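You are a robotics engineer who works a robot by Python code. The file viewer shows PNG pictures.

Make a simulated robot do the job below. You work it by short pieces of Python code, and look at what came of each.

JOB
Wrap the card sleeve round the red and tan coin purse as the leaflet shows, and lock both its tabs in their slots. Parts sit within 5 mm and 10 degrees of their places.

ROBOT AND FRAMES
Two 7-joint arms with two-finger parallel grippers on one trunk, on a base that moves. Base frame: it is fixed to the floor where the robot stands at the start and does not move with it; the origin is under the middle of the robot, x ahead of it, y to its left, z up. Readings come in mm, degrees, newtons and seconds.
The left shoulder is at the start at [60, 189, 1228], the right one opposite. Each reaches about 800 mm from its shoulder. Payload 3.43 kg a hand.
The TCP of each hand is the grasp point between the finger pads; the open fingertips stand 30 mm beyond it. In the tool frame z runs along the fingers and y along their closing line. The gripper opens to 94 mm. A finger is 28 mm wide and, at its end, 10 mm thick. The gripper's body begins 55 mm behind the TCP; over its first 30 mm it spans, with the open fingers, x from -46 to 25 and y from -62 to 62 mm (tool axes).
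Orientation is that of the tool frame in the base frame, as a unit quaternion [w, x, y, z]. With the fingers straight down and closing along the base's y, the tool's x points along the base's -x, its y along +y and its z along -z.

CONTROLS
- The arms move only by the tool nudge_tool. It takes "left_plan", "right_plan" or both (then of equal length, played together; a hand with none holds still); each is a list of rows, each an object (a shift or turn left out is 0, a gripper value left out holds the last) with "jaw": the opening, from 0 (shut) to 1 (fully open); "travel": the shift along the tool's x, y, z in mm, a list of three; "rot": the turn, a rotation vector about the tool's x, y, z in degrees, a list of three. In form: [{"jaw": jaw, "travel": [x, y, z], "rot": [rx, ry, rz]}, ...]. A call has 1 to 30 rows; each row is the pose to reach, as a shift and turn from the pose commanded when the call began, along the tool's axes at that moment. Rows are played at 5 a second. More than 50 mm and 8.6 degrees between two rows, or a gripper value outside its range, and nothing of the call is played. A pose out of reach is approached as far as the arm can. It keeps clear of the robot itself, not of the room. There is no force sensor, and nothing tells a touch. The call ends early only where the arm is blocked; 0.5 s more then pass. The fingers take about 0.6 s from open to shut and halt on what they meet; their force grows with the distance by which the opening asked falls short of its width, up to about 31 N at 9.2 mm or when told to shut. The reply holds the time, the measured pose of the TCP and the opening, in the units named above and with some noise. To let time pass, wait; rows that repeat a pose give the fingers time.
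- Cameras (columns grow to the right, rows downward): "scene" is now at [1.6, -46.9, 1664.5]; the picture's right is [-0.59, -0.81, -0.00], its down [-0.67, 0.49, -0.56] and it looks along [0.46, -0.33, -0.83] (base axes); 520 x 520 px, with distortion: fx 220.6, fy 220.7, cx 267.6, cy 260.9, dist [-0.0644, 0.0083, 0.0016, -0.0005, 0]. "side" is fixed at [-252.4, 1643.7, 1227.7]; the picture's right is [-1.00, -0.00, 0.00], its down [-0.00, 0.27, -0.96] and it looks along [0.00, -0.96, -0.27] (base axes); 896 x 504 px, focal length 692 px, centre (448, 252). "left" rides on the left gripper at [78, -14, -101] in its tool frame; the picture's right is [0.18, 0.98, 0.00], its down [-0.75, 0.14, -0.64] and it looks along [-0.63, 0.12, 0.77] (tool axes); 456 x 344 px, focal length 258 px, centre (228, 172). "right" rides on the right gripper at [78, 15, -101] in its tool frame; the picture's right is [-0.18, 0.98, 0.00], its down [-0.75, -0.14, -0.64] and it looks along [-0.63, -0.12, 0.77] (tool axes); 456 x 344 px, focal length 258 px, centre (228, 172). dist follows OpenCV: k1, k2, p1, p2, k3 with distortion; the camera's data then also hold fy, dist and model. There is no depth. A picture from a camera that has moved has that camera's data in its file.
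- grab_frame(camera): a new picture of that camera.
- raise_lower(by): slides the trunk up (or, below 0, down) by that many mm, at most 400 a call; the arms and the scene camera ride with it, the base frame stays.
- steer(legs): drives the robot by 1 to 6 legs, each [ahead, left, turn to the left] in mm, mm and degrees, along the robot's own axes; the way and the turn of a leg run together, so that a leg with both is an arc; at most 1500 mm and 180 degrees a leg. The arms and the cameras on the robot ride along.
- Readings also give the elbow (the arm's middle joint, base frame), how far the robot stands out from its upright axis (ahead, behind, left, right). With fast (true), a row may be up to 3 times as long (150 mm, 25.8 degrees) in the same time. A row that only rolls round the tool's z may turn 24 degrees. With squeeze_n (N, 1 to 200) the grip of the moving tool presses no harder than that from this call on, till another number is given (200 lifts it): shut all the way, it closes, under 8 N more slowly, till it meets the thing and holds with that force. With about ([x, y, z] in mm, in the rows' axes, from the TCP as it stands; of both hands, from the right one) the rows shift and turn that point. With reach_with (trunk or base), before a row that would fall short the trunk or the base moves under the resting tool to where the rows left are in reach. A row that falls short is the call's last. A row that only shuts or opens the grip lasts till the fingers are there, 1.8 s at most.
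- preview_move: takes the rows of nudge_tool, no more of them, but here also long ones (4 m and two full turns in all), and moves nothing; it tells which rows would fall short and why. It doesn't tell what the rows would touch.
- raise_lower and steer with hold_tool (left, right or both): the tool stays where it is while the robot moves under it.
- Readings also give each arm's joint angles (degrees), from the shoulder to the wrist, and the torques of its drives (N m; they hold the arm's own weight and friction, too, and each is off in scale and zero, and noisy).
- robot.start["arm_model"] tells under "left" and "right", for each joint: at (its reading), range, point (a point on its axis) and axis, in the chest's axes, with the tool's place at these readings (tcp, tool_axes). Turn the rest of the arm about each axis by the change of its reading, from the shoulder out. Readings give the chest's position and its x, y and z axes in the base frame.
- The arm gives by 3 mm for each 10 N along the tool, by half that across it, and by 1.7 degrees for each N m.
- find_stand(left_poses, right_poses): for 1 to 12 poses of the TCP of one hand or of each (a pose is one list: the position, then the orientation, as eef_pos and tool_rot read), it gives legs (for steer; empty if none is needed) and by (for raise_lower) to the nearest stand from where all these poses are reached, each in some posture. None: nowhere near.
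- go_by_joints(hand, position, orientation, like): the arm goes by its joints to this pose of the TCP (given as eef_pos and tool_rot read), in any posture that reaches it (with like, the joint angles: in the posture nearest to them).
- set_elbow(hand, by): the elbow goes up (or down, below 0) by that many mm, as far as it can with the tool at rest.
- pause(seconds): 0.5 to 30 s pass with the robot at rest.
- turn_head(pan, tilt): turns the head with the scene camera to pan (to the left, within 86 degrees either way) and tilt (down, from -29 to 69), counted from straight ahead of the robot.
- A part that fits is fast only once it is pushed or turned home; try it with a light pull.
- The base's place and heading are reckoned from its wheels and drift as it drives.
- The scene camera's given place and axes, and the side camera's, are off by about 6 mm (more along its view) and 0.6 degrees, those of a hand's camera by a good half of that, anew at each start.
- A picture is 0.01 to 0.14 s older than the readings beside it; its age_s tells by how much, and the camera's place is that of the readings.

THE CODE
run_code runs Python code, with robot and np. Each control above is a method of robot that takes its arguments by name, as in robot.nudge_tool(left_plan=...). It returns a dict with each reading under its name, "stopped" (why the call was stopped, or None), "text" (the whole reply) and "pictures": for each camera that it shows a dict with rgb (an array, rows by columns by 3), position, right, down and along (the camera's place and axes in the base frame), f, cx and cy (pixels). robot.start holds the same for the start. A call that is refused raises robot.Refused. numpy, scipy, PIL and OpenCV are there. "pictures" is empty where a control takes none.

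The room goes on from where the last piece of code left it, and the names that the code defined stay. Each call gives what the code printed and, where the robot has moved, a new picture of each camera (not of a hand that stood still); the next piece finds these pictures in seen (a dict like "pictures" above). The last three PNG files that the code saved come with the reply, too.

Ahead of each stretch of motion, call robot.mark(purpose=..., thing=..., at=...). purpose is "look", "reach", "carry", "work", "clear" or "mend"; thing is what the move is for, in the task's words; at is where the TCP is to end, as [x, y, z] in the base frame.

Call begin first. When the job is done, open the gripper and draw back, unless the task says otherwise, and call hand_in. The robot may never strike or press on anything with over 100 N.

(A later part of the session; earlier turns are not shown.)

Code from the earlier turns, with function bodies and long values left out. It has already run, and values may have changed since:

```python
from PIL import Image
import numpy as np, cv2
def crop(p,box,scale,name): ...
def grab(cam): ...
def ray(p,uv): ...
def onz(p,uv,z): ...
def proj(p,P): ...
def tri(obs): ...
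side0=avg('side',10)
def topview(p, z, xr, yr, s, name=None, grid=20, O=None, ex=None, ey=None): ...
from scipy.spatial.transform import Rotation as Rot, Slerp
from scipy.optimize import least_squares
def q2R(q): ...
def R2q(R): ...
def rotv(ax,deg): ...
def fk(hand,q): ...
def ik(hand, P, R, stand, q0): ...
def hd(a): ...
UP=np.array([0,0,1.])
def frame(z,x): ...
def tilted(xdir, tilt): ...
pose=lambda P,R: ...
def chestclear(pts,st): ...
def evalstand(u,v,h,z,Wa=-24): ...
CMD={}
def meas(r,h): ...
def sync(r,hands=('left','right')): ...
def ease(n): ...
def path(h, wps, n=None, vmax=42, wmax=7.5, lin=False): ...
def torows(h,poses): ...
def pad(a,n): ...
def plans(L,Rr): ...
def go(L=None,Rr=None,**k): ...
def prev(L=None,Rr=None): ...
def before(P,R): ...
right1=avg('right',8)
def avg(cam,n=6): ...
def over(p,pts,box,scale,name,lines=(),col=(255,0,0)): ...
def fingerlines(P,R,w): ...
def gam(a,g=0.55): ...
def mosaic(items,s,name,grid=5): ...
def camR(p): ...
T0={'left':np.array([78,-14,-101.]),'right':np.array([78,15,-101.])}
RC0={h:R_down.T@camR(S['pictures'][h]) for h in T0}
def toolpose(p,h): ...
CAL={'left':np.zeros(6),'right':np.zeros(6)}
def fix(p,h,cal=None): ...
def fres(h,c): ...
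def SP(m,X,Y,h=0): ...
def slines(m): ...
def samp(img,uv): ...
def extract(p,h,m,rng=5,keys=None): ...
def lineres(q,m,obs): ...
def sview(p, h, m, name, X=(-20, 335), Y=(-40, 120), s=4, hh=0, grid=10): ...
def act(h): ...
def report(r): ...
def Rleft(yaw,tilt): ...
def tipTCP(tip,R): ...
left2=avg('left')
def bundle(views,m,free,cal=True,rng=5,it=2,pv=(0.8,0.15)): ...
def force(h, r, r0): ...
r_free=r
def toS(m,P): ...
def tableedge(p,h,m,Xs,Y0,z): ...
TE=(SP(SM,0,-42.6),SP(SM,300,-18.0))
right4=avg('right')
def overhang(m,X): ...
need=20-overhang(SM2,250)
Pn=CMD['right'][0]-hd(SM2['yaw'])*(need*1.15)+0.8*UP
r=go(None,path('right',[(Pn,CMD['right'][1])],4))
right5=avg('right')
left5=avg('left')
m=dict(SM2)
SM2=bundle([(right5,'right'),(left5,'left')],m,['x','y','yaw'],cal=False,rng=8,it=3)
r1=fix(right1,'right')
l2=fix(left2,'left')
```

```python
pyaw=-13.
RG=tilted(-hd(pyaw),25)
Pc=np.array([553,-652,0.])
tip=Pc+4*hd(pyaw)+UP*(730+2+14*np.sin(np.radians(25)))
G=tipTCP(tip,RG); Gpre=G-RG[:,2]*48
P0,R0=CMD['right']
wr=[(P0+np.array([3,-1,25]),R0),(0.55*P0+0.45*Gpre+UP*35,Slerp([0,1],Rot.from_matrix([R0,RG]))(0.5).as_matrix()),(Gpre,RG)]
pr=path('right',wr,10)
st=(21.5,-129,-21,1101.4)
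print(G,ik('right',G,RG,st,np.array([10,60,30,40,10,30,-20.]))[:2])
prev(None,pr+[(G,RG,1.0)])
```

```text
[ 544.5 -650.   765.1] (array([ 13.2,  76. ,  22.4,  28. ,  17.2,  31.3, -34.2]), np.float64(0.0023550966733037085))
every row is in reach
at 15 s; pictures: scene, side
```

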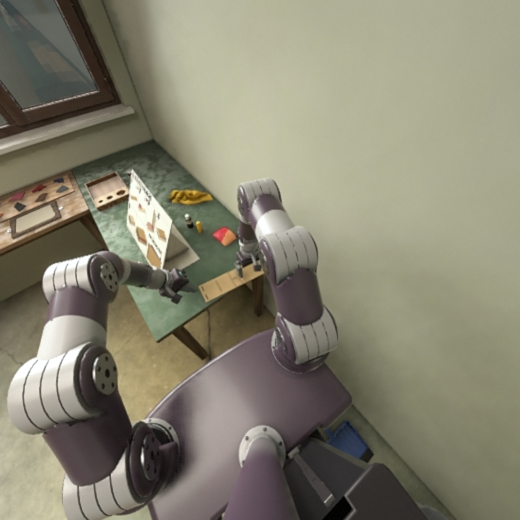

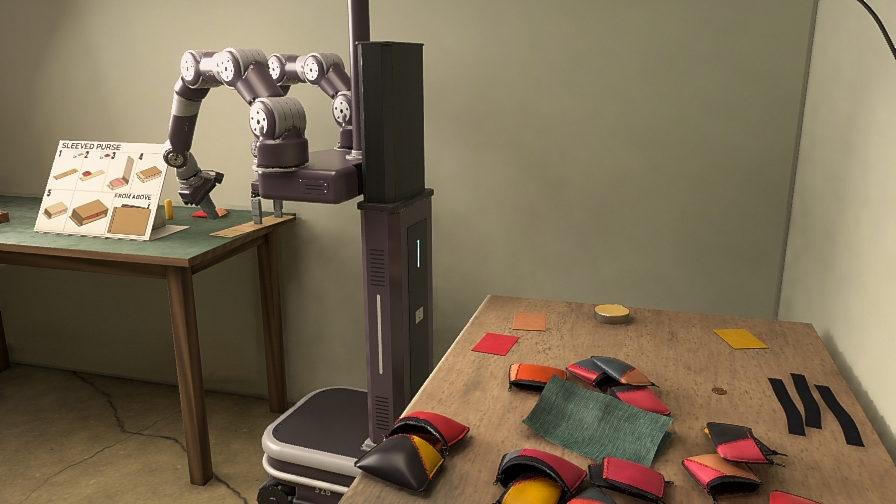

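```python
robot.mark(purpose='reach',thing='red and tan coin purse',at=[float(x) for x in G])
r=go(None,pr)
right6=avg('right'); left6=avg('left')
def fixcmd(p,h):
    # camera pose from the commanded tool pose (free of reading noise)
    P,R=CMD[h]; Pm,Rm=toolpose(p,h); q=dict(p); Rc=Rm@RC0[h]
    q['position']=(0.5*P+0.5*Pm)+Rm@T0[h]; return q
Image.fromarray(right6['rgb']).crop((90,0,390,230)).resize((1350,1035),Image.BICUBIC).save('a.png')
topview(fix(right6,'right'),738,(480,630),(-720,-580),6,'b.png',10)
SM2=bundle([(left6,'left'),(right5,'right'),(left5,'left')],SM2,['x','y','yaw'],cal=False,rng=5,it=2)
```

```text
t 17.1 stopped None chest [22.2, -131.5, 1102.1]
  left [ 446.6 -332.6  818. ] err [-1.2 -0.2  0.7] rot err [0.06, -0.0, -0.45] w 0.0 
     q [-16.6, 43.2, 34.8, 72.9, 56.6, 35.8, -36.3] tau [0.9, -13.01, -7.99, -2.71, 0.58, 0.44, 0.07]
  right [ 524.  -646.9  806.3] err [-0.7 -1.4 -2.3] rot err [0.01, -0.03, -0.27] w 93.8 
     q [13.9, 64.1, 18.4, 51.5, 22.7, 24.2, -40.8] tau [-0.7, -18.28, -9.82, -3.51, 0.29, -0.29, -0.04]
{'x': 396.28, 'y': -342.19, 'yaw': -25.28, 'z': 731.0, 'W': 84.15, 'L': 313.53, 'X1': 134.43, 'X2': 164.44, 'X3': 286.02, 'Xs': 11.86}
sd [0.7 0.6 0.1]
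left [0.05, -0.24, -0.1, 0.05, 0.04, -0.04] {'near': (41, 0.01), 'far': (142, 0.05), 'end': (29, -0.08), 'c1': (35, -0.06), 'c2': (31, -0.11), 'c3': (17, -0.01), 's1': (10, -0.08), 's2': (4, 0.04)}
right [-0.91, 0.44, -0.54, 0.01, -0.04, 0.01] {'near': (80, 0.02), 'far': (74, 0.02), 'sh': (8, 0.02), 'c1': (25, 0.06), 'c2': (12, 0.07), 'c3': (6, -0.04)}
left [0.74, -0.35, -0.07, 0.07, 0.1, 0.09] {'near': (42, 0.03), 'far': (97, 0.04), 'end': (29, -0.08), 'c1': (36, -0.12), 'c2': (18, -0.08), 's1': (10, -0.05), 's2': (4, -0.02)}
at 17 s; pictures: scene, right, side, a.png, b.png
```

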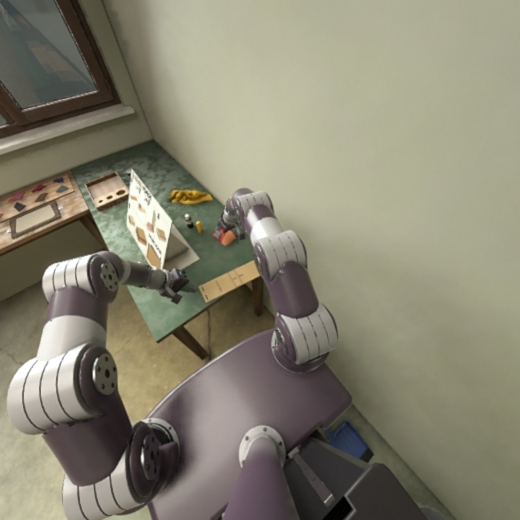

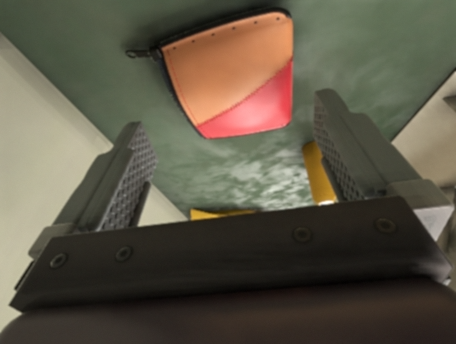

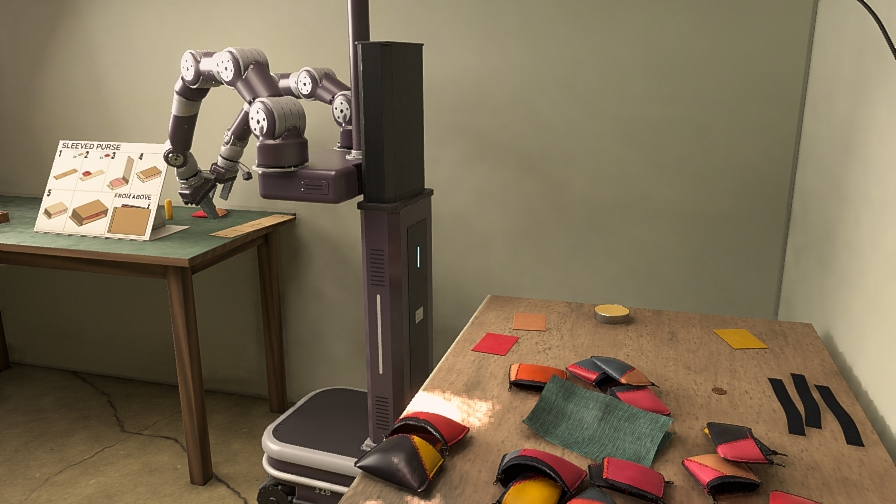

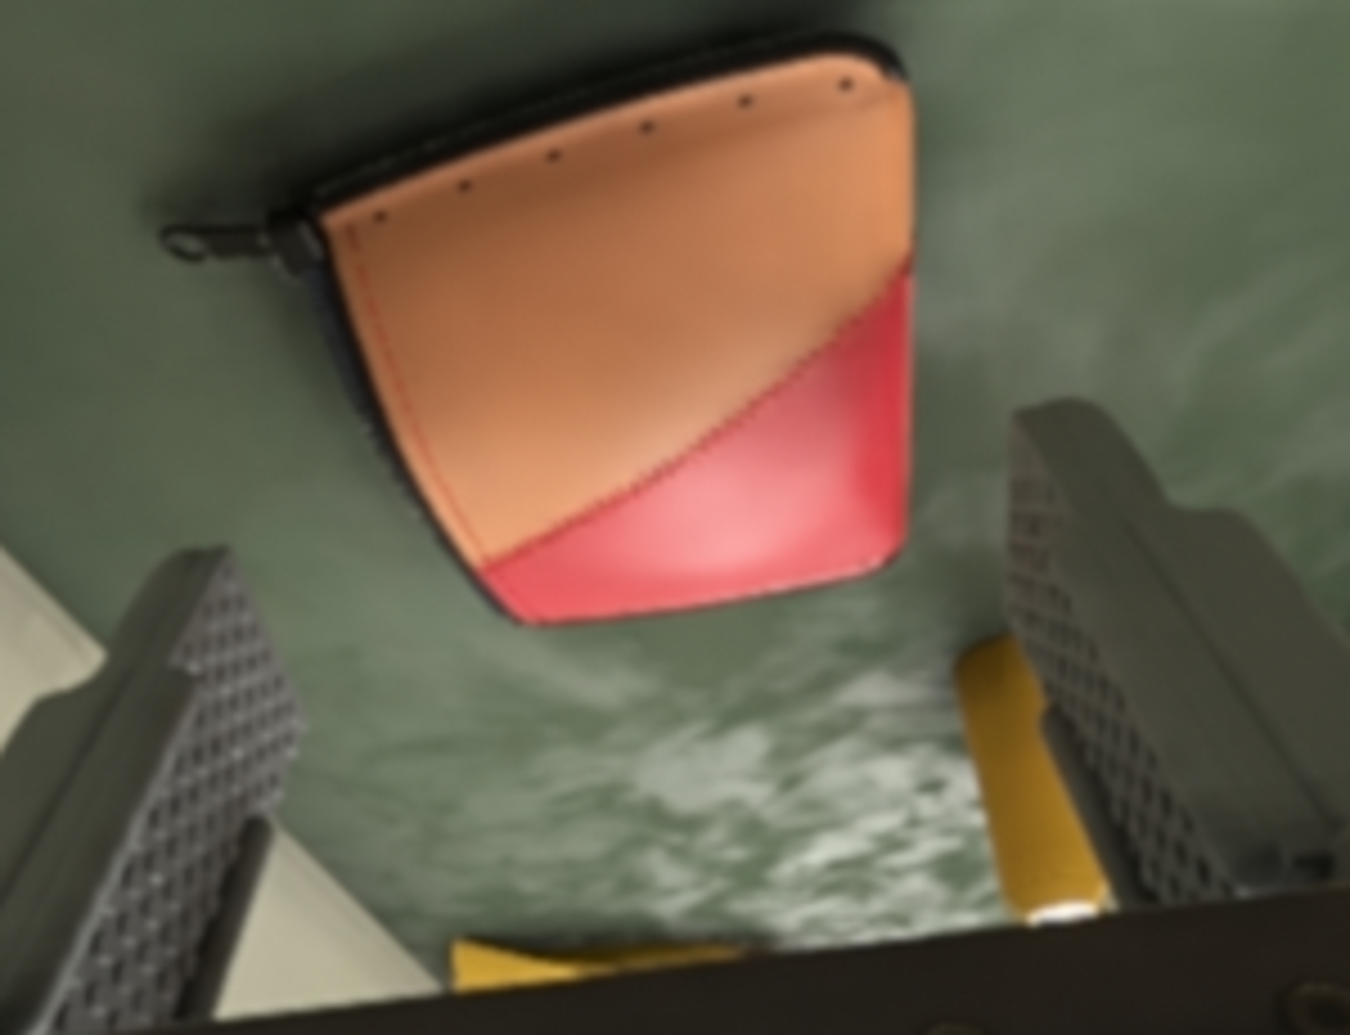

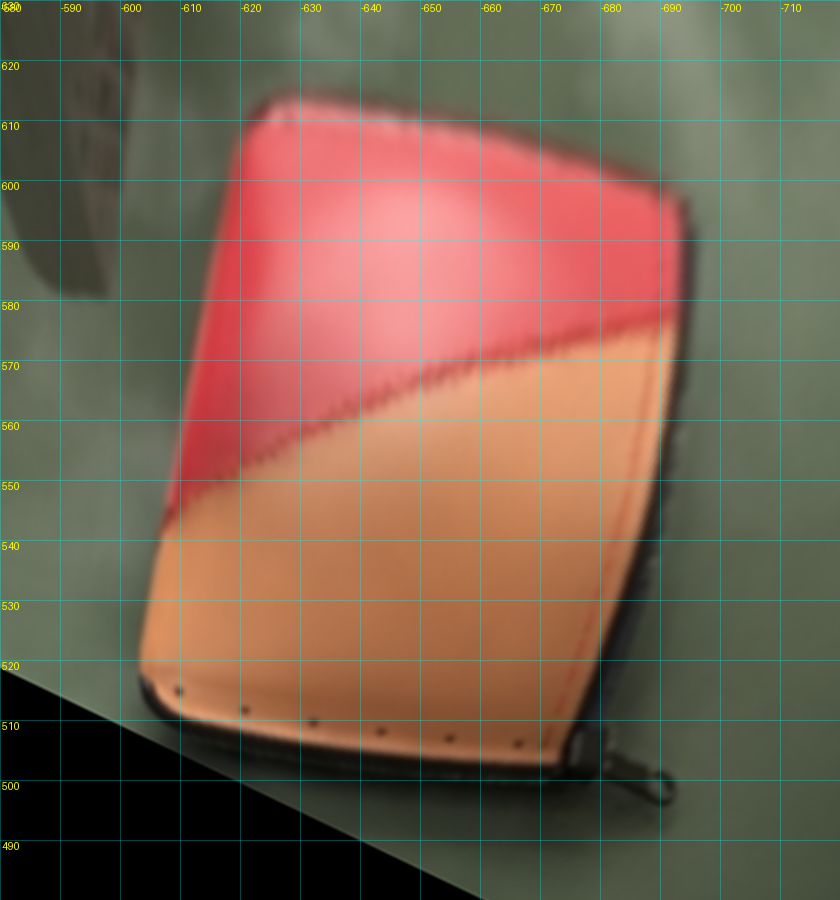

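```python
r6=fix(right6,'right')
cv=lambda u,v:(90+u/4.5,v/4.5)
PF={}
for n_,a,b,c in [('pull tip',(175.3,174),(64.7,155.7),cv(160,238)),('zip corner',(188,173),(69,160),cv(322,213)),('seam zip',(201.3,200.3),(74.3,195.3),cv(482,568)),('seam bottom',(239.3,174.5),(107.5,186),cv(912,262))]:
    X,res=tri([(r1,a),(l2,b),(r6,c)]); PF[n_]=X; print(n_,X,res)
P,R=toolpose(right6,'right')
for n_,uv,zs in [('bottom a',cv(914,120),(736,740)),('bottom m',cv(913,300),(736,740)),('bottom b',cv(907,540),(736,740)),('zip 1',cv(340,370),(736,742)),('zip 2',cv(375,450),(738,746)),('zip 3',cv(440,545),(742,750)),('zip 4',cv(505,622),(742,750))]:
    print(n_,[np.round(R.T@(onz(r6,uv,z)-P),1).tolist() for z in zs],[np.round((onz(r6,uv,z)-tip)@hd(pyaw),1) for z in zs])
print(R.T@(PF['seam zip']-P),R.T@(PF['zip corner']-P))
```

```text
pull tip [ 499.9 -697.1  731.2] [array([0.4, 0.2]), array([0.2, 0.1]), array([-1.5, -0.7])]
zip corner [ 501.6 -673.5  737.8] [array([0.9, 0.8]), array([ 0.4, -0.6]), array([-2.5, -0.5])]
seam zip [ 558.  -682.8  752.2] [array([0.7, 0.3]), array([ 0.1, -0.2]), array([-1.5, -0.2])]
seam bottom [ 542.  -607.2  737. ] [array([0. , 0.5]), array([-0.1,  0.7]), array([-0.5, -3. ])]
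bottom a [[38.6, 42.4, 59.6], [39.7, 41.5, 54.6]] [np.float64(-42.9), np.float64(-46.0)]
bottom m [[13.0, 43.9, 71.5], [14.9, 43.0, 66.2]] [np.float64(-14.7), np.float64(-18.7)]
bottom b [[-39.9, 46.2, 96.2], [-36.3, 45.2, 90.1]] [np.float64(43.7), np.float64(37.8)]
zip 1 [[19.4, -38.3, 68.5], [22.0, -35.9, 60.7]] [np.float64(-22.1), np.float64(-27.8)]
zip 2 [[4.9, -38.7, 73.1], [9.3, -35.3, 62.2]] [np.float64(-7.0), np.float64(-15.7)]
zip 3 [[-15.6, -34.8, 78.2], [-9.7, -31.6, 66.6]] [np.float64(13.7), np.float64(3.5)]
zip 4 [[-39.4, -30.4, 89.3], [-31.9, -27.5, 77.0]] [np.float64(40.0), np.float64(28.0)]
[-14.5 -27.2  66.5] [ 43.2 -31.1  55.4]
at 17 s; pictures: none, as the robot has not moved
```

```python
pyaw=-10.6
RG=tilted(-hd(pyaw),25)
tip=tip+2.8*hd(pyaw+90)+0.5*UP
G=tipTCP(tip,RG)
robot.mark(purpose='reach',thing='red and tan coin purse',at=[float(x) for x in G])
pr=path('right',[(G-RG[:,2]*26,RG),(G,RG)],5)
r=go(None,pr)
right7=avg('right')
Image.fromarray(right7['rgb']).crop((60,0,400,240)).resize((1360,960),Image.BICUBIC).save('a.png')
```

```text
t 19.2 stopped None chest [22.2, -131.4, 1102.1]
  left [ 446.5 -332.6  817.8] err [-1.3 -0.1  0.6] rot err [0.06, 0.02, -0.46] w 0.0 
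     q [-16.6, 43.3, 34.8, 72.9, 56.6, 35.8, -36.3] tau [0.83, -13.91, -8.12, -2.76, 0.65, 0.4, 0.14]
  right [ 544.9 -647.3  764.7] err [-0.1  0.5 -1. ] rot err [0.13, 0.1, -0.34] w 93.8 
     q [13.1, 77.7, 12.4, 40.1, 20.9, 28.2, -39.7] tau [-0.81, -18.73, -9.89, -3.66, 0.23, -0.27, -0.02]
at 19 s; pictures: scene, right, side, a.png
```

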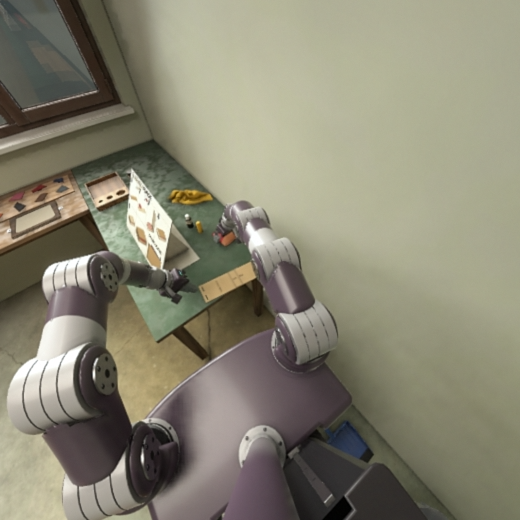

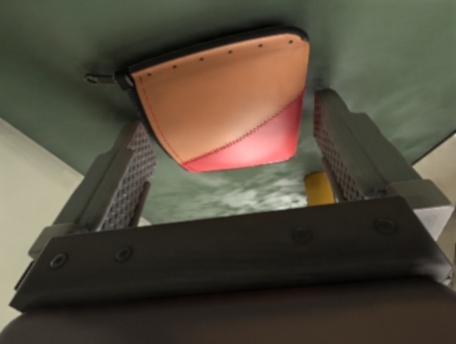

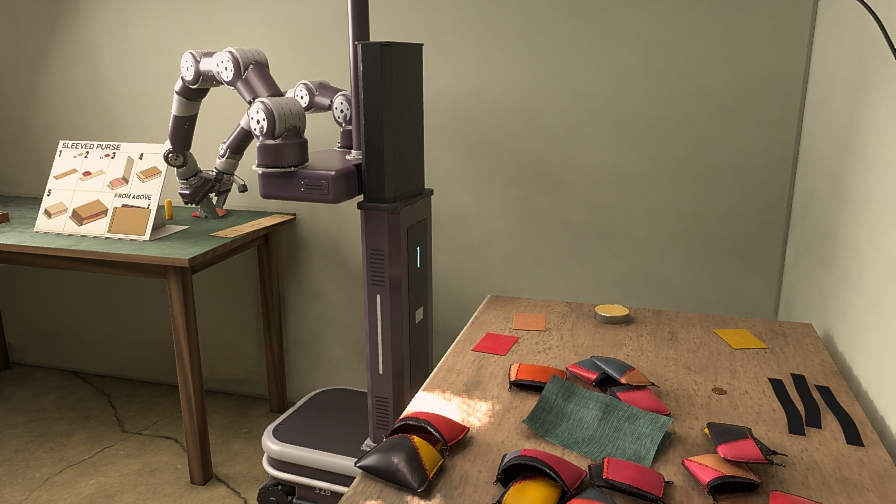

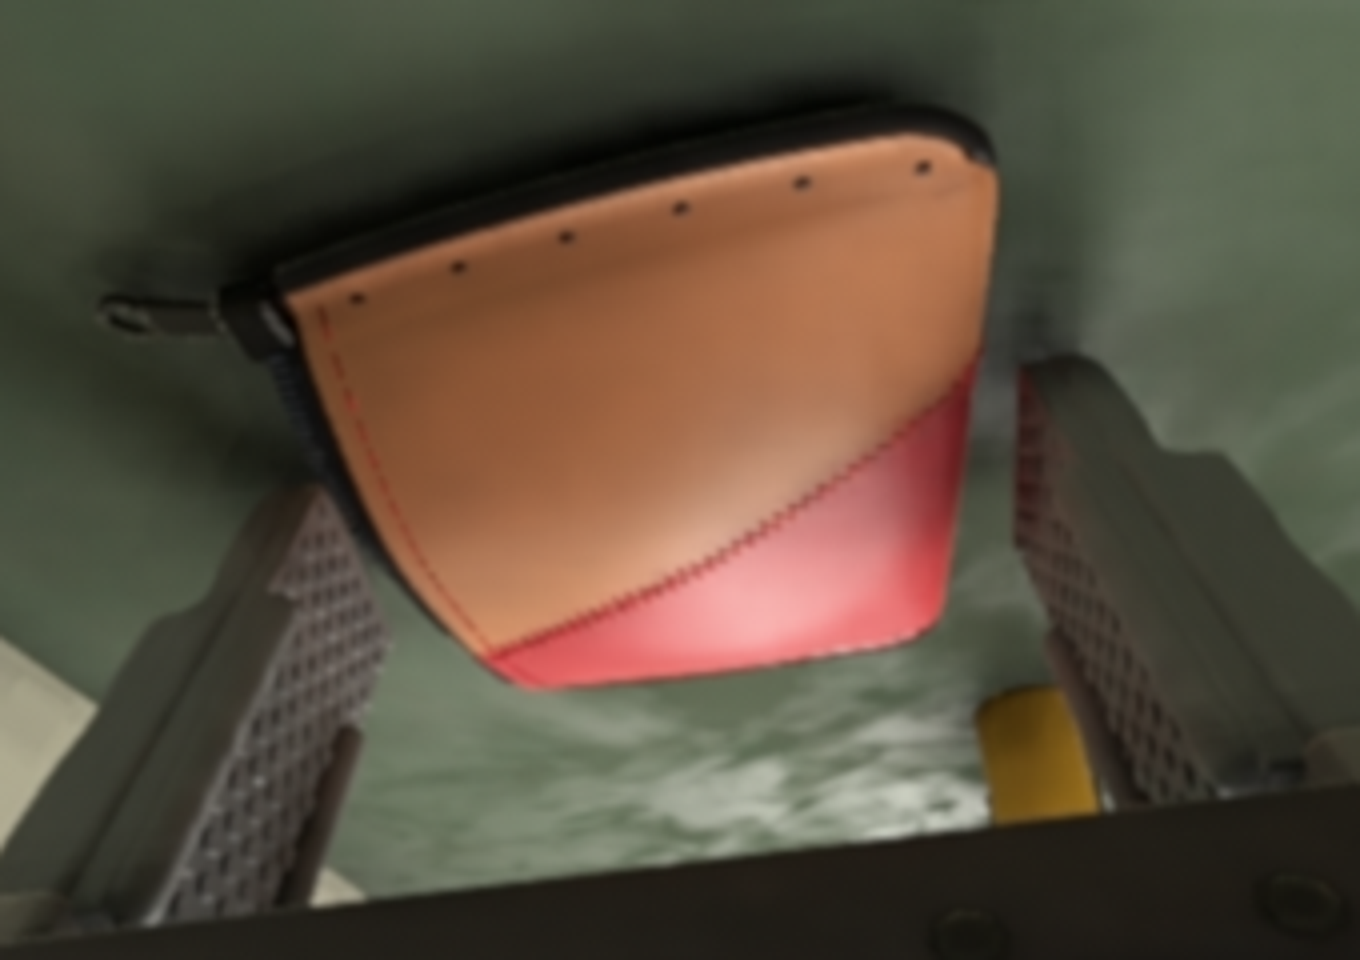

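```python
r=go(None,[(G,RG,0.0)],squeeze_n=12)
right8=avg('right')
Image.fromarray(right8['rgb']).crop((60,0,400,240)).resize((1360,960),Image.BICUBIC).save('a.png')
```

```text
t 21.2 stopped None chest [22.1, -131.3, 1102.1]
  left [ 446.6 -332.6  817.9] err [-1.3 -0.1  0.6] rot err [0.05, 0.02, -0.46] w 0.0 
     q [-16.6, 43.3, 34.8, 72.9, 56.6, 35.8, -36.3] tau [1.12, -13.46, -8.32, -2.74, 0.62, 0.36, 0.14]
  right [ 546.1 -648.4  765.3] err [ 1.2 -0.6 -0.3] rot err [0.15, 0.05, 0.16] w 73.0 
     q [13.2, 77.9, 12.3, 39.8, 21.1, 28.6, -40.5] tau [-0.61, -17.82, -9.8, -3.57, 0.23, -0.14, 0.04]
at 21 s; pictures: scene, right, side, a.png
```

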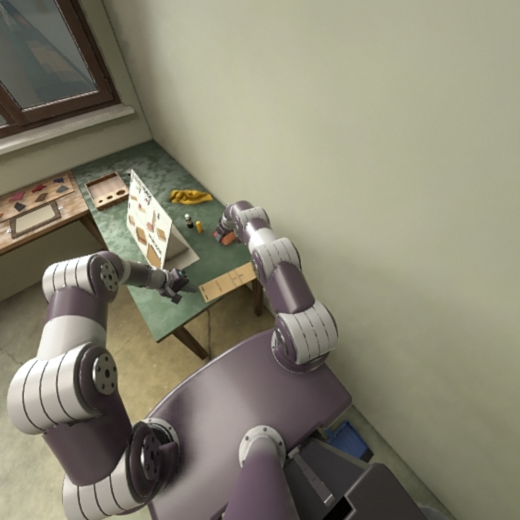

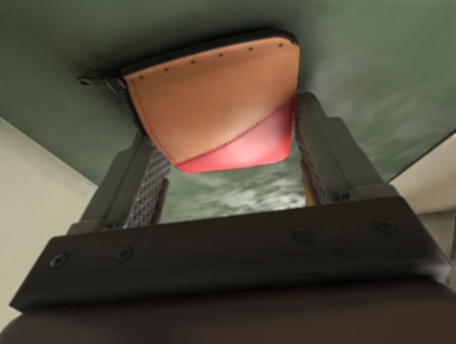

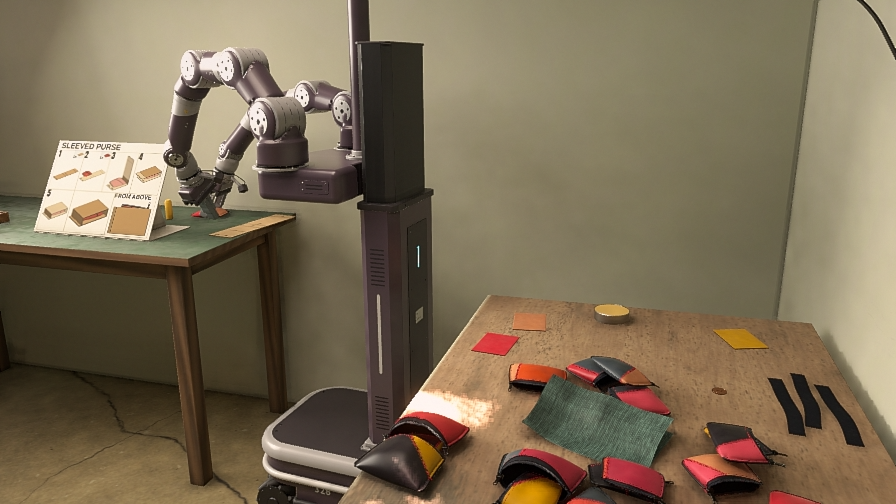

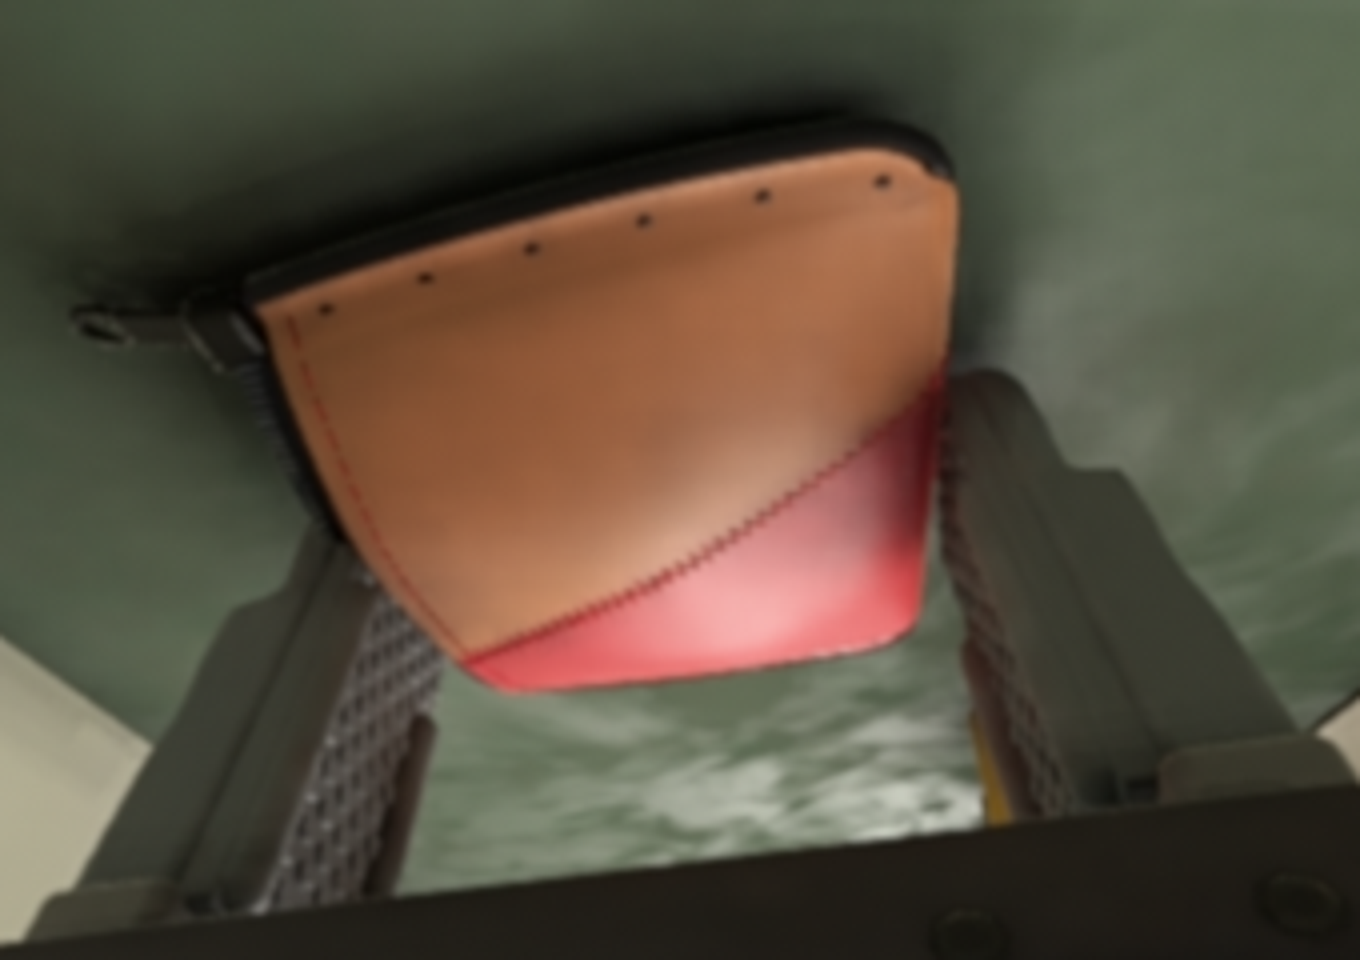

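```python
r7=fix(right7,'right'); r8=fix(right8,'right')
c7=lambda u,v:(60+u/4,v/4)
feat={'ring':(cv(186,243),c7(126,318),c7(98,328)),'zc':(cv(322,213),c7(284,295),c7(255,306)),'rv1':(cv(380,216),c7(358,298),c7(325,309)),'rv3':(cv(554,155),c7(566,236),c7(531,248)),
      'rv6':(cv(846,84),c7(923,166),c7(882,181)),'sz':(cv(482,568),c7(488,658),c7(464,662)),'sb':(cv(912,258),c7(980,355),c7(946,362))}
extra={'zc':[(r1,(188,173)),(l2,(69,160))],'sz':[(r1,(201.3,200.3)),(l2,(74.3,195.3))],'sb':[(r1,(239.3,174.5)),(l2,(107.5,186))],'rv1':[(l2,(72.3,162.4))],'rv6':[(l2,(97.4,170.5))],'rv3':[(l2,(81.4,164.5))],'ring':[]}
PM={}
for k,(a,b,c) in feat.items():
    X,res=tri([(r6,a),(r7,b)]+extra[k]); PM[k]=X; print(k,X,res)
cen=np.mean(list(PM.values()),0)
def mv(x,X): return cen+x[:3]+Rot.from_rotvec(np.radians(x[3:])).apply(X-cen)
# change between the two pictures taken from the same hand pose
s=least_squares(lambda x:np.r_[np.concatenate([(proj(r7,mv(x,PM[k]))-proj(r7,PM[k]))-(np.array(feat[k][2])-np.array(feat[k][1])) for k in feat])/.3,x[2]/1,x[3:5]/2],np.zeros(6)); print(s.x,s.fun)
PG={k:mv(s.x,PM[k]) for k in PM}; print(PG)
```

```text
ring [ 503.4 -695.1  729.9] [array([-0.1, -0.2]), array([0.2, 0.2])]
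zc [ 501.6 -672.9  737.9] [array([-1.6, -0.8]), array([-3. ,  0.4]), array([1.3, 0.7]), array([ 0.5, -0.5])]
rv1 [ 504.9 -665.2  739.4] [array([ 0.8, -0.5]), array([-0.8,  1.6]), array([ 0.1, -0.2])]
rv3 [ 506.9 -642.7  739.3] [array([ 0.6, -0.6]), array([-0.7,  1.7]), array([ 0.1, -0.2])]
rv6 [ 514.  -609.2  738.7] [array([ 1. , -0.6]), array([-1.2,  2. ]), array([ 0.1, -0.3])]
sz [ 557.6 -681.8  752.4] [array([-0.5, -0.5]), array([-2.6,  1. ]), array([1.2, 0.1]), array([ 0.2, -0.2])]
sb [ 541.6 -606.7  737.6] [array([ 0.4, -2.3]), array([-1.7, -1.5]), array([0.3, 0.5]), array([-0.3,  0.7])]
[ 0.  -3.9 -0.2 -0.1  0.4 -0.2] [ 0.3 -0.3 -1.5  0.3  1.3  0.2  0.1  0.4  0.2 -1.1  0.2 -0.3 -0.5  0.9
 -0.2 -0.1  0.2]
{'ring': array([ 503.2, -698.9,  729.9]), 'zc': array([ 501.6, -676.7,  737.9]), 'rv1': array([ 504.9, -669. ,  739.3]), 'rv3': array([ 506.9, -646.5,  739.1]), 'rv6': array([ 514.2, -613.1,  738.4]), 'sz': array([ 557.7, -685.8,  752. ]), 'sb': array([ 541.8, -610.6,  737.1])}
at 21 s; pictures: none, as the robot has not moved
```

```python
ang=69.8; Rz=rotv(UP,ang)
Gm=0.5*(CMD['right'][0]+toolpose(right8,'right')[0])
ringT=SP(SM2,123.6,102.5); ringT[2]=PG['ring'][2]+2.5
Pp=ringT+Rz@(Gm-PG['ring']); Rp=Rz@RG
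print(Pp,toS(SM2,Pp))
mid=0.5*(G+Pp)+UP*50
wr=[(G+np.array([-6,3,28]),RG),(mid,rotv(UP,ang/2)@RG),(Pp+UP*14,Rp)]
pr=path('right',wr,14)
robot.mark(purpose='carry',thing='red and tan coin purse',at=[float(x) for x in Pp])
r=go(None,pr)
right9=avg('right'); left9=avg('left')
Image.fromarray(right9['rgb']).crop((30,0,430,240)).resize((1400,840),Image.BICUBIC).save('a.png')
Image.fromarray(left9['rgb']).crop((30,0,330,220)).resize((1350,990),Image.BICUBIC).save('b.png')
```

```text
[ 403.1 -440.4  768. ] [85.9 48.1 37. ]
t 24.5 stopped None chest [22.5, -128.6, 1101.4]
  left [ 446.7 -332.3  817.9] err [-1.1  0.1  0.6] rot err [0.04, 0.03, -0.46] w 0.0 
     q [-16.5, 43.4, 34.7, 72.8, 56.5, 35.9, -36.2] tau [0.92, -13.88, -8.07, -2.57, 0.65, 0.28, 0.05]
  right [ 403.4 -438.4  782.8] err [0.3 2.  0.8] rot err [-0.25, -0.02, 0.02] w 72.9 
     q [6.8, 34.1, 55.7, 64.7, 48.7, 34.0, -130.2] tau [-0.42, -12.86, -8.17, -2.48, 0.21, 0.53, 0.04]
at 24 s; pictures: scene, right, side, a.png, b.png
```

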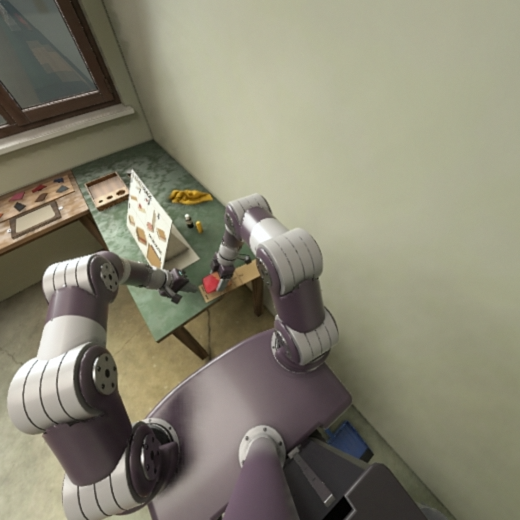

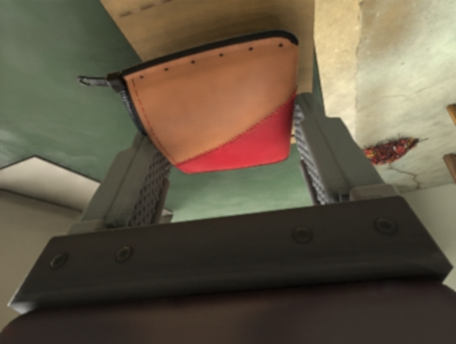

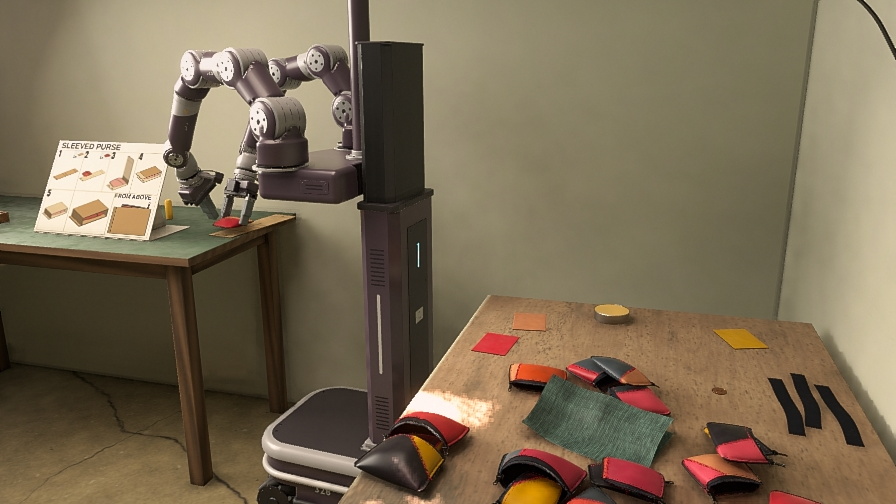

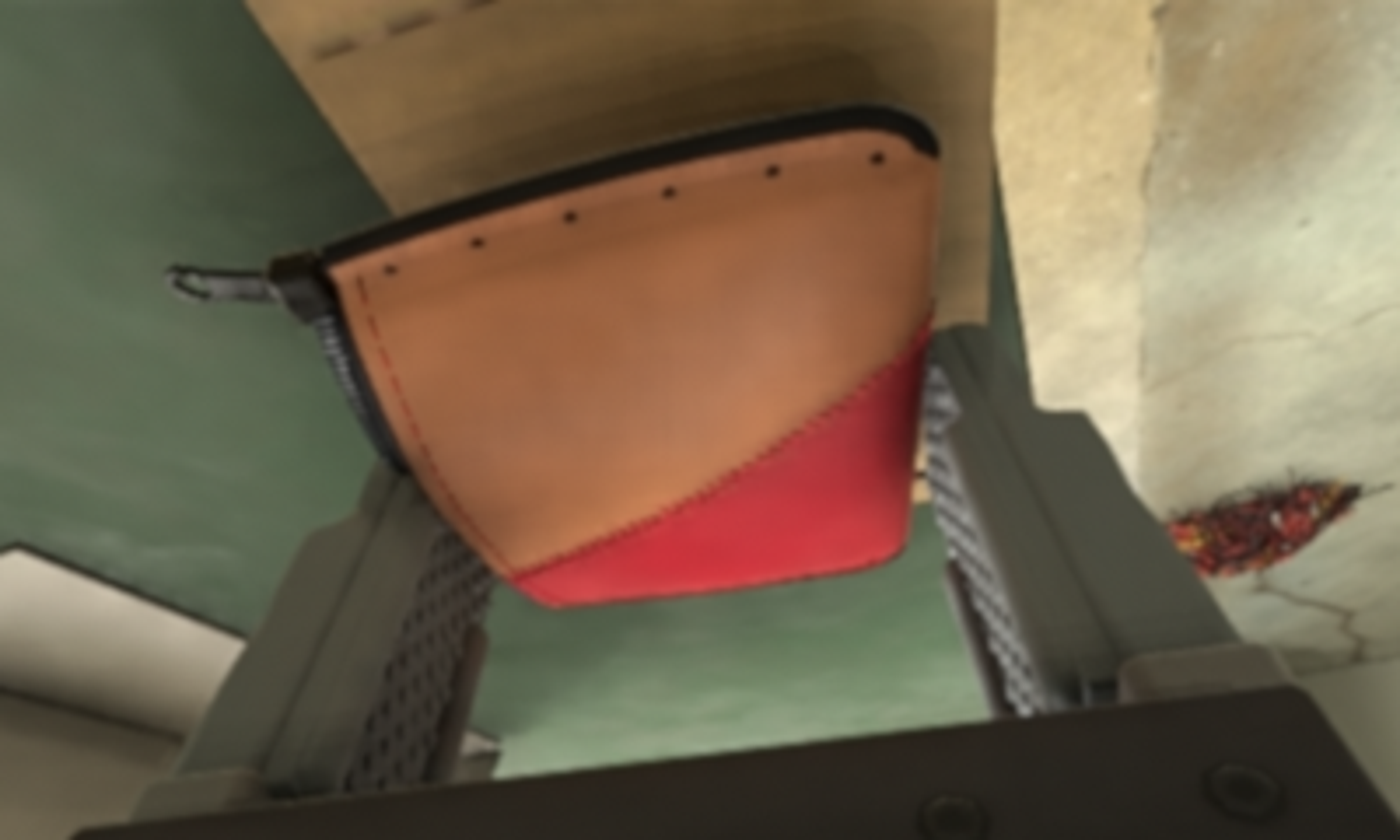

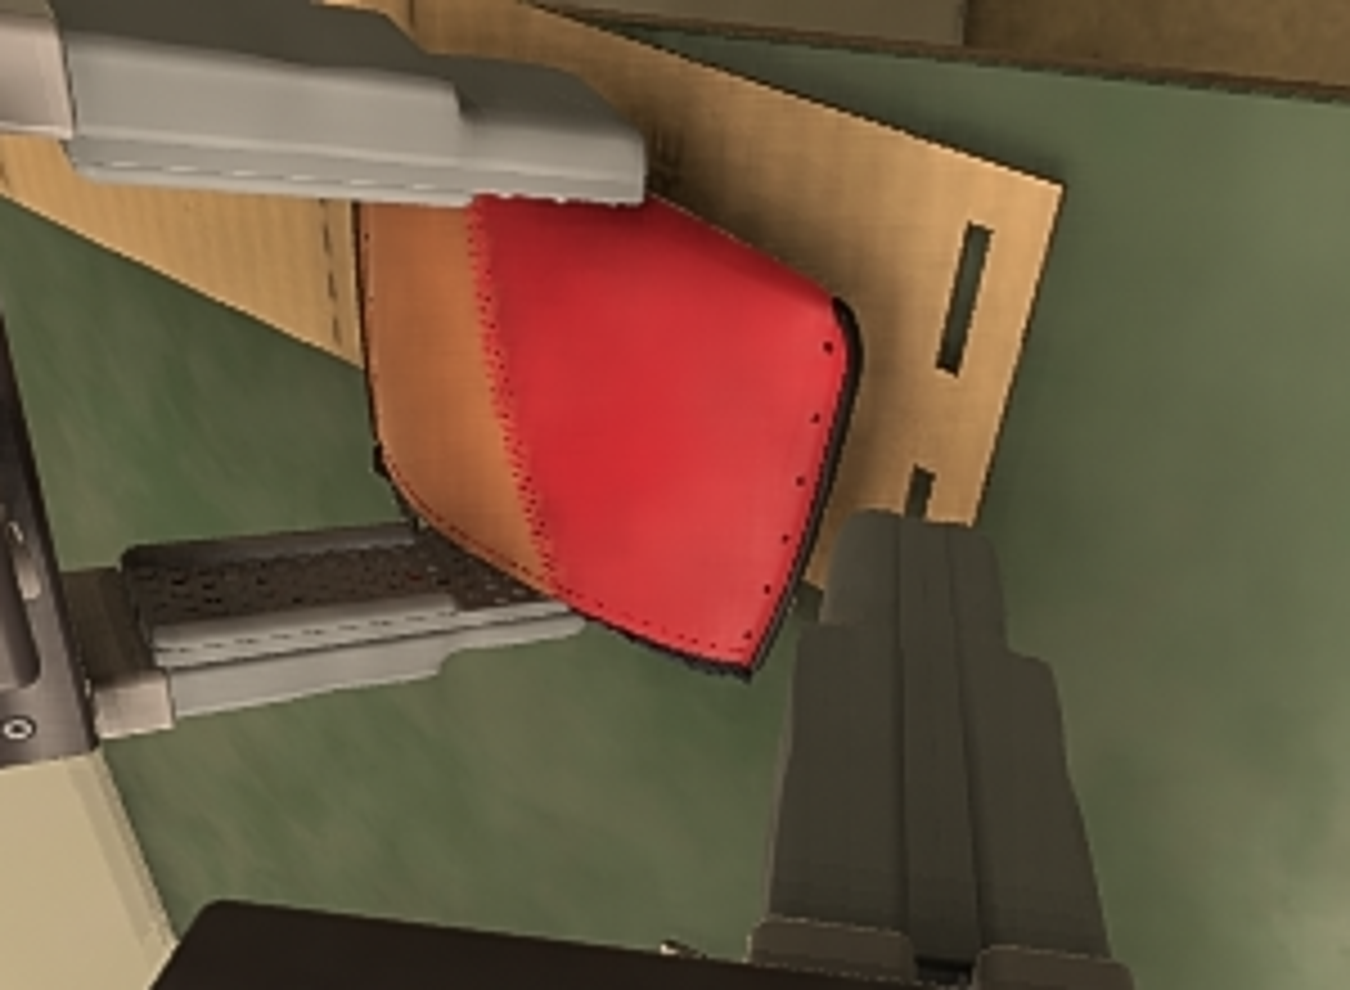

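```python
def refit(p,h,m,keys=None,pv=(1.2,0.12),rng=5):
    o=extract(p,h,m,rng,keys); w=np.array([np.sqrt(min(1,3/sum(1 for b in o if b[0]==a[0]))) for a in o])
    s=least_squares(lambda e:np.r_[lineres(fix(p,h,CAL[h]+e),m,o)/.3*w,e[:3]/pv[0],e[3:]/pv[1]],np.zeros(6),loss='soft_l1')
    print('refit',np.round(s.x,2).tolist(),{k:sum(1 for a in o if a[0]==k) for k in dict.fromkeys(a[0] for a in o)})
    return fix(p,h,CAL[h]+s.x)
l9=refit(left9,'left',SM2,['near','end','far','s1','s2']); r9=fix(right9,'right')
cl=lambda u,v:(30+u/4.5,v/4.5); cr=lambda u,v:(30+u/3.5,v/3.5)
print('seam zip',toS(SM2,tri([(l9,cl(560,598)),(r9,cr(510,582))])[0]),tri([(l9,cl(560,598)),(r9,cr(510,582))])[1])
print('zc',toS(SM2,tri([(l9,cl(382,447)),(r9,cr(328,268))])[0]))
for n_,uv in [('red zip leather corner',cl(748,666)),('zip end',cl(748,682)),('red bottom corner',cl(835,298)),('bottom edge',cl(660,196))]:
    print(n_,[toS(SM2,onz(l9,uv,z)).round(1).tolist() for z in (753,756)])
for n_,uv in [('ring',cr(190,285)),('slider',cr(300,288))]:
    print(n_,[toS(SM2,onz(r9,uv,z)).round(1).tolist() for z in (746,750,754)])
sview(l9,None,SM2,'a.png',X=(-15,150),Y=(-10,125),s=7,hh=24.5)
sview(r9,None,SM2,'b.png',X=(-15,150),Y=(-10,125),s=7,hh=24.5)
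```

```text
refit [0.2, -0.33, -0.15, 0.03, -0.01, -0.02] {'near': 35, 'far': 75, 'end': 29, 's1': 10, 's2': 4}
seam zip [63.1 85.9 37.4] [array([ 0.4, -0.7]), array([-0.8,  0.8])]
zc [122.8  81.7  24.5]
red zip leather corner [[29.8, 93.1, 22.0], [28.0, 90.7, 25.0]]
zip end [[29.3, 96.7, 22.0], [27.5, 94.2, 25.0]]
red bottom corner [[23.4, 20.3, 22.0], [21.7, 19.2, 25.0]]
bottom edge [[57.7, 15.3, 22.0], [55.4, 14.4, 25.0]]
ring [[119.3, 104.9, 15.0], [122.3, 101.5, 19.0], [125.4, 98.0, 23.0]]
slider [[114.2, 92.0, 15.0], [117.4, 89.1, 19.0], [120.7, 86.2, 23.0]]
at 24 s; pictures: a.png, b.png
```

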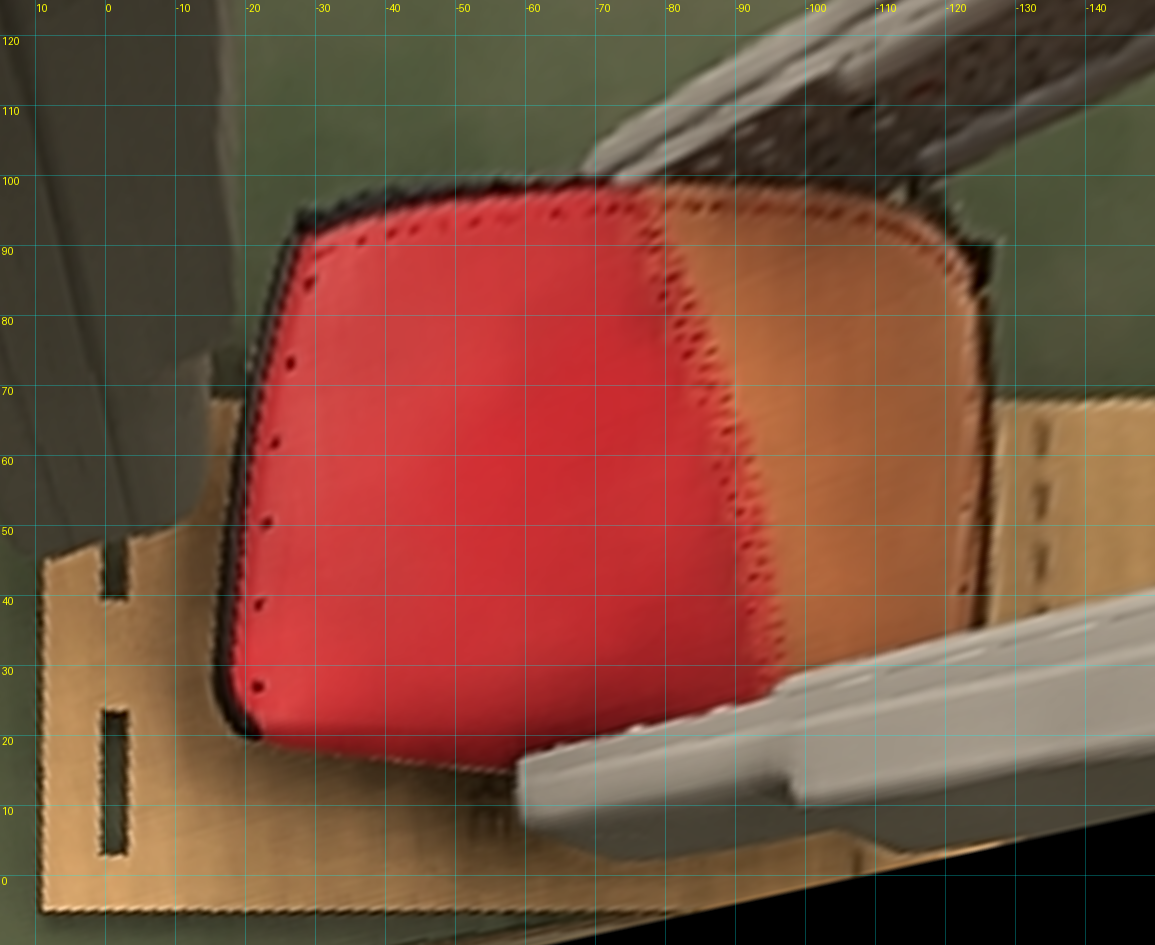

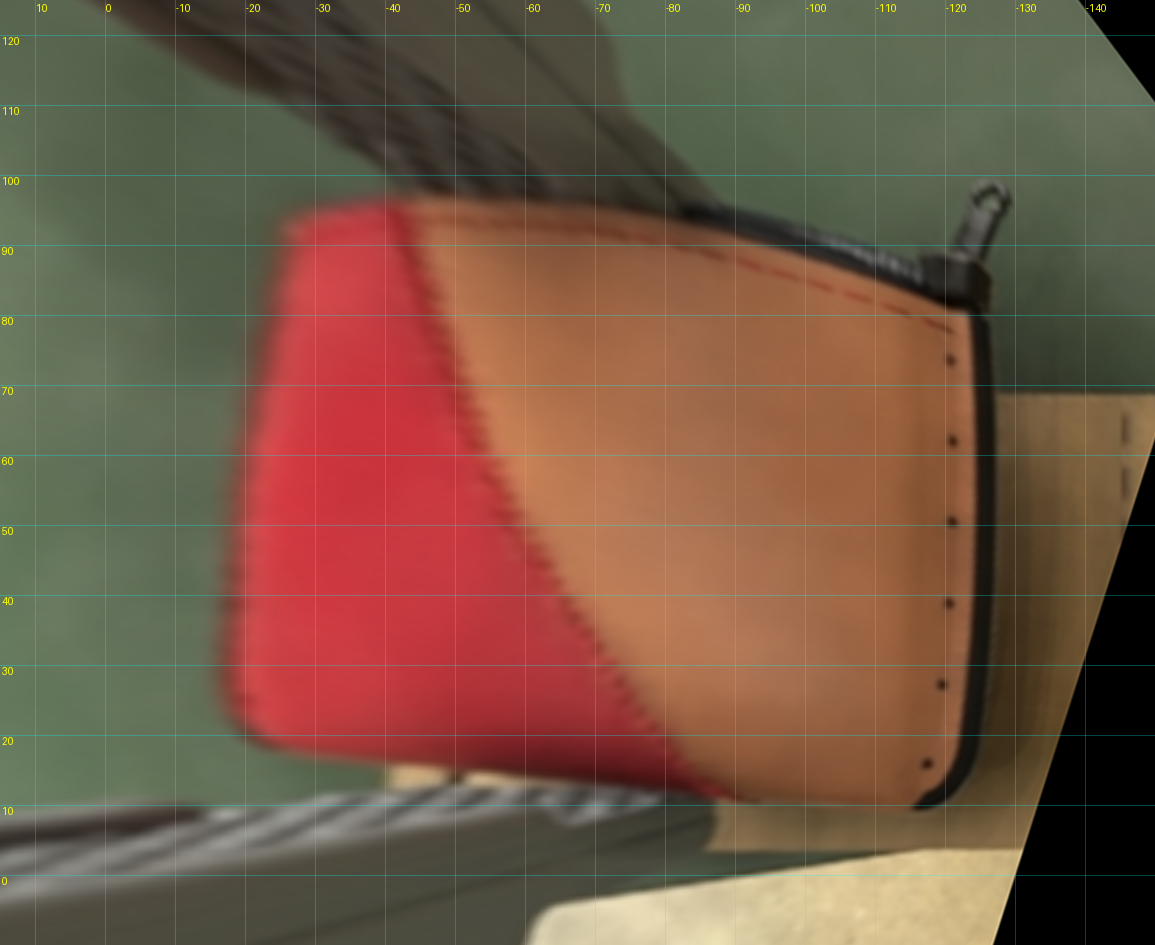

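```python
Pp2=Pp-hd(SM2['yaw']+90)*1.0+UP*0.0
robot.mark(purpose='carry',thing='red and tan coin purse',at=[float(x) for x in Pp2])
r0=r
r=go(None,path('right',[(Pp2,Rp)],4)); print(force('right',r,r0))
right10=avg('right',4); left10=avg('left',4)
Image.fromarray(right10['rgb']).crop((30,0,430,240)).resize((1400,840),Image.BICUBIC).save('a.png')
Image.fromarray(left10['rgb']).crop((30,0,330,220)).resize((1350,990),Image.BICUBIC).save('b.png')
```

```text
t 25.6 stopped None chest [22.4, -128.6, 1101.4]
  left [ 446.7 -332.3  817.9] err [-1.2  0.1  0.6] rot err [0.04, 0.02, -0.46] w 0.0 
     q [-16.5, 43.4, 34.7, 72.8, 56.5, 35.9, -36.2] tau [1.62, -13.98, -7.97, -3.11, 0.71, 0.32, 0.06]
  right [ 402.5 -438.6  768.9] err [-0.2  2.7  1. ] rot err [-0.14, -0.02, 0.02] w 72.9 
     q [7.1, 36.3, 56.3, 62.9, 49.8, 33.4, -131.6] tau [-0.51, -13.85, -7.65, -2.05, 0.32, 0.41, -0.03]
[ 2.2 -0.5 -3.2]
at 26 s; pictures: scene, right, side, a.png, b.png
```

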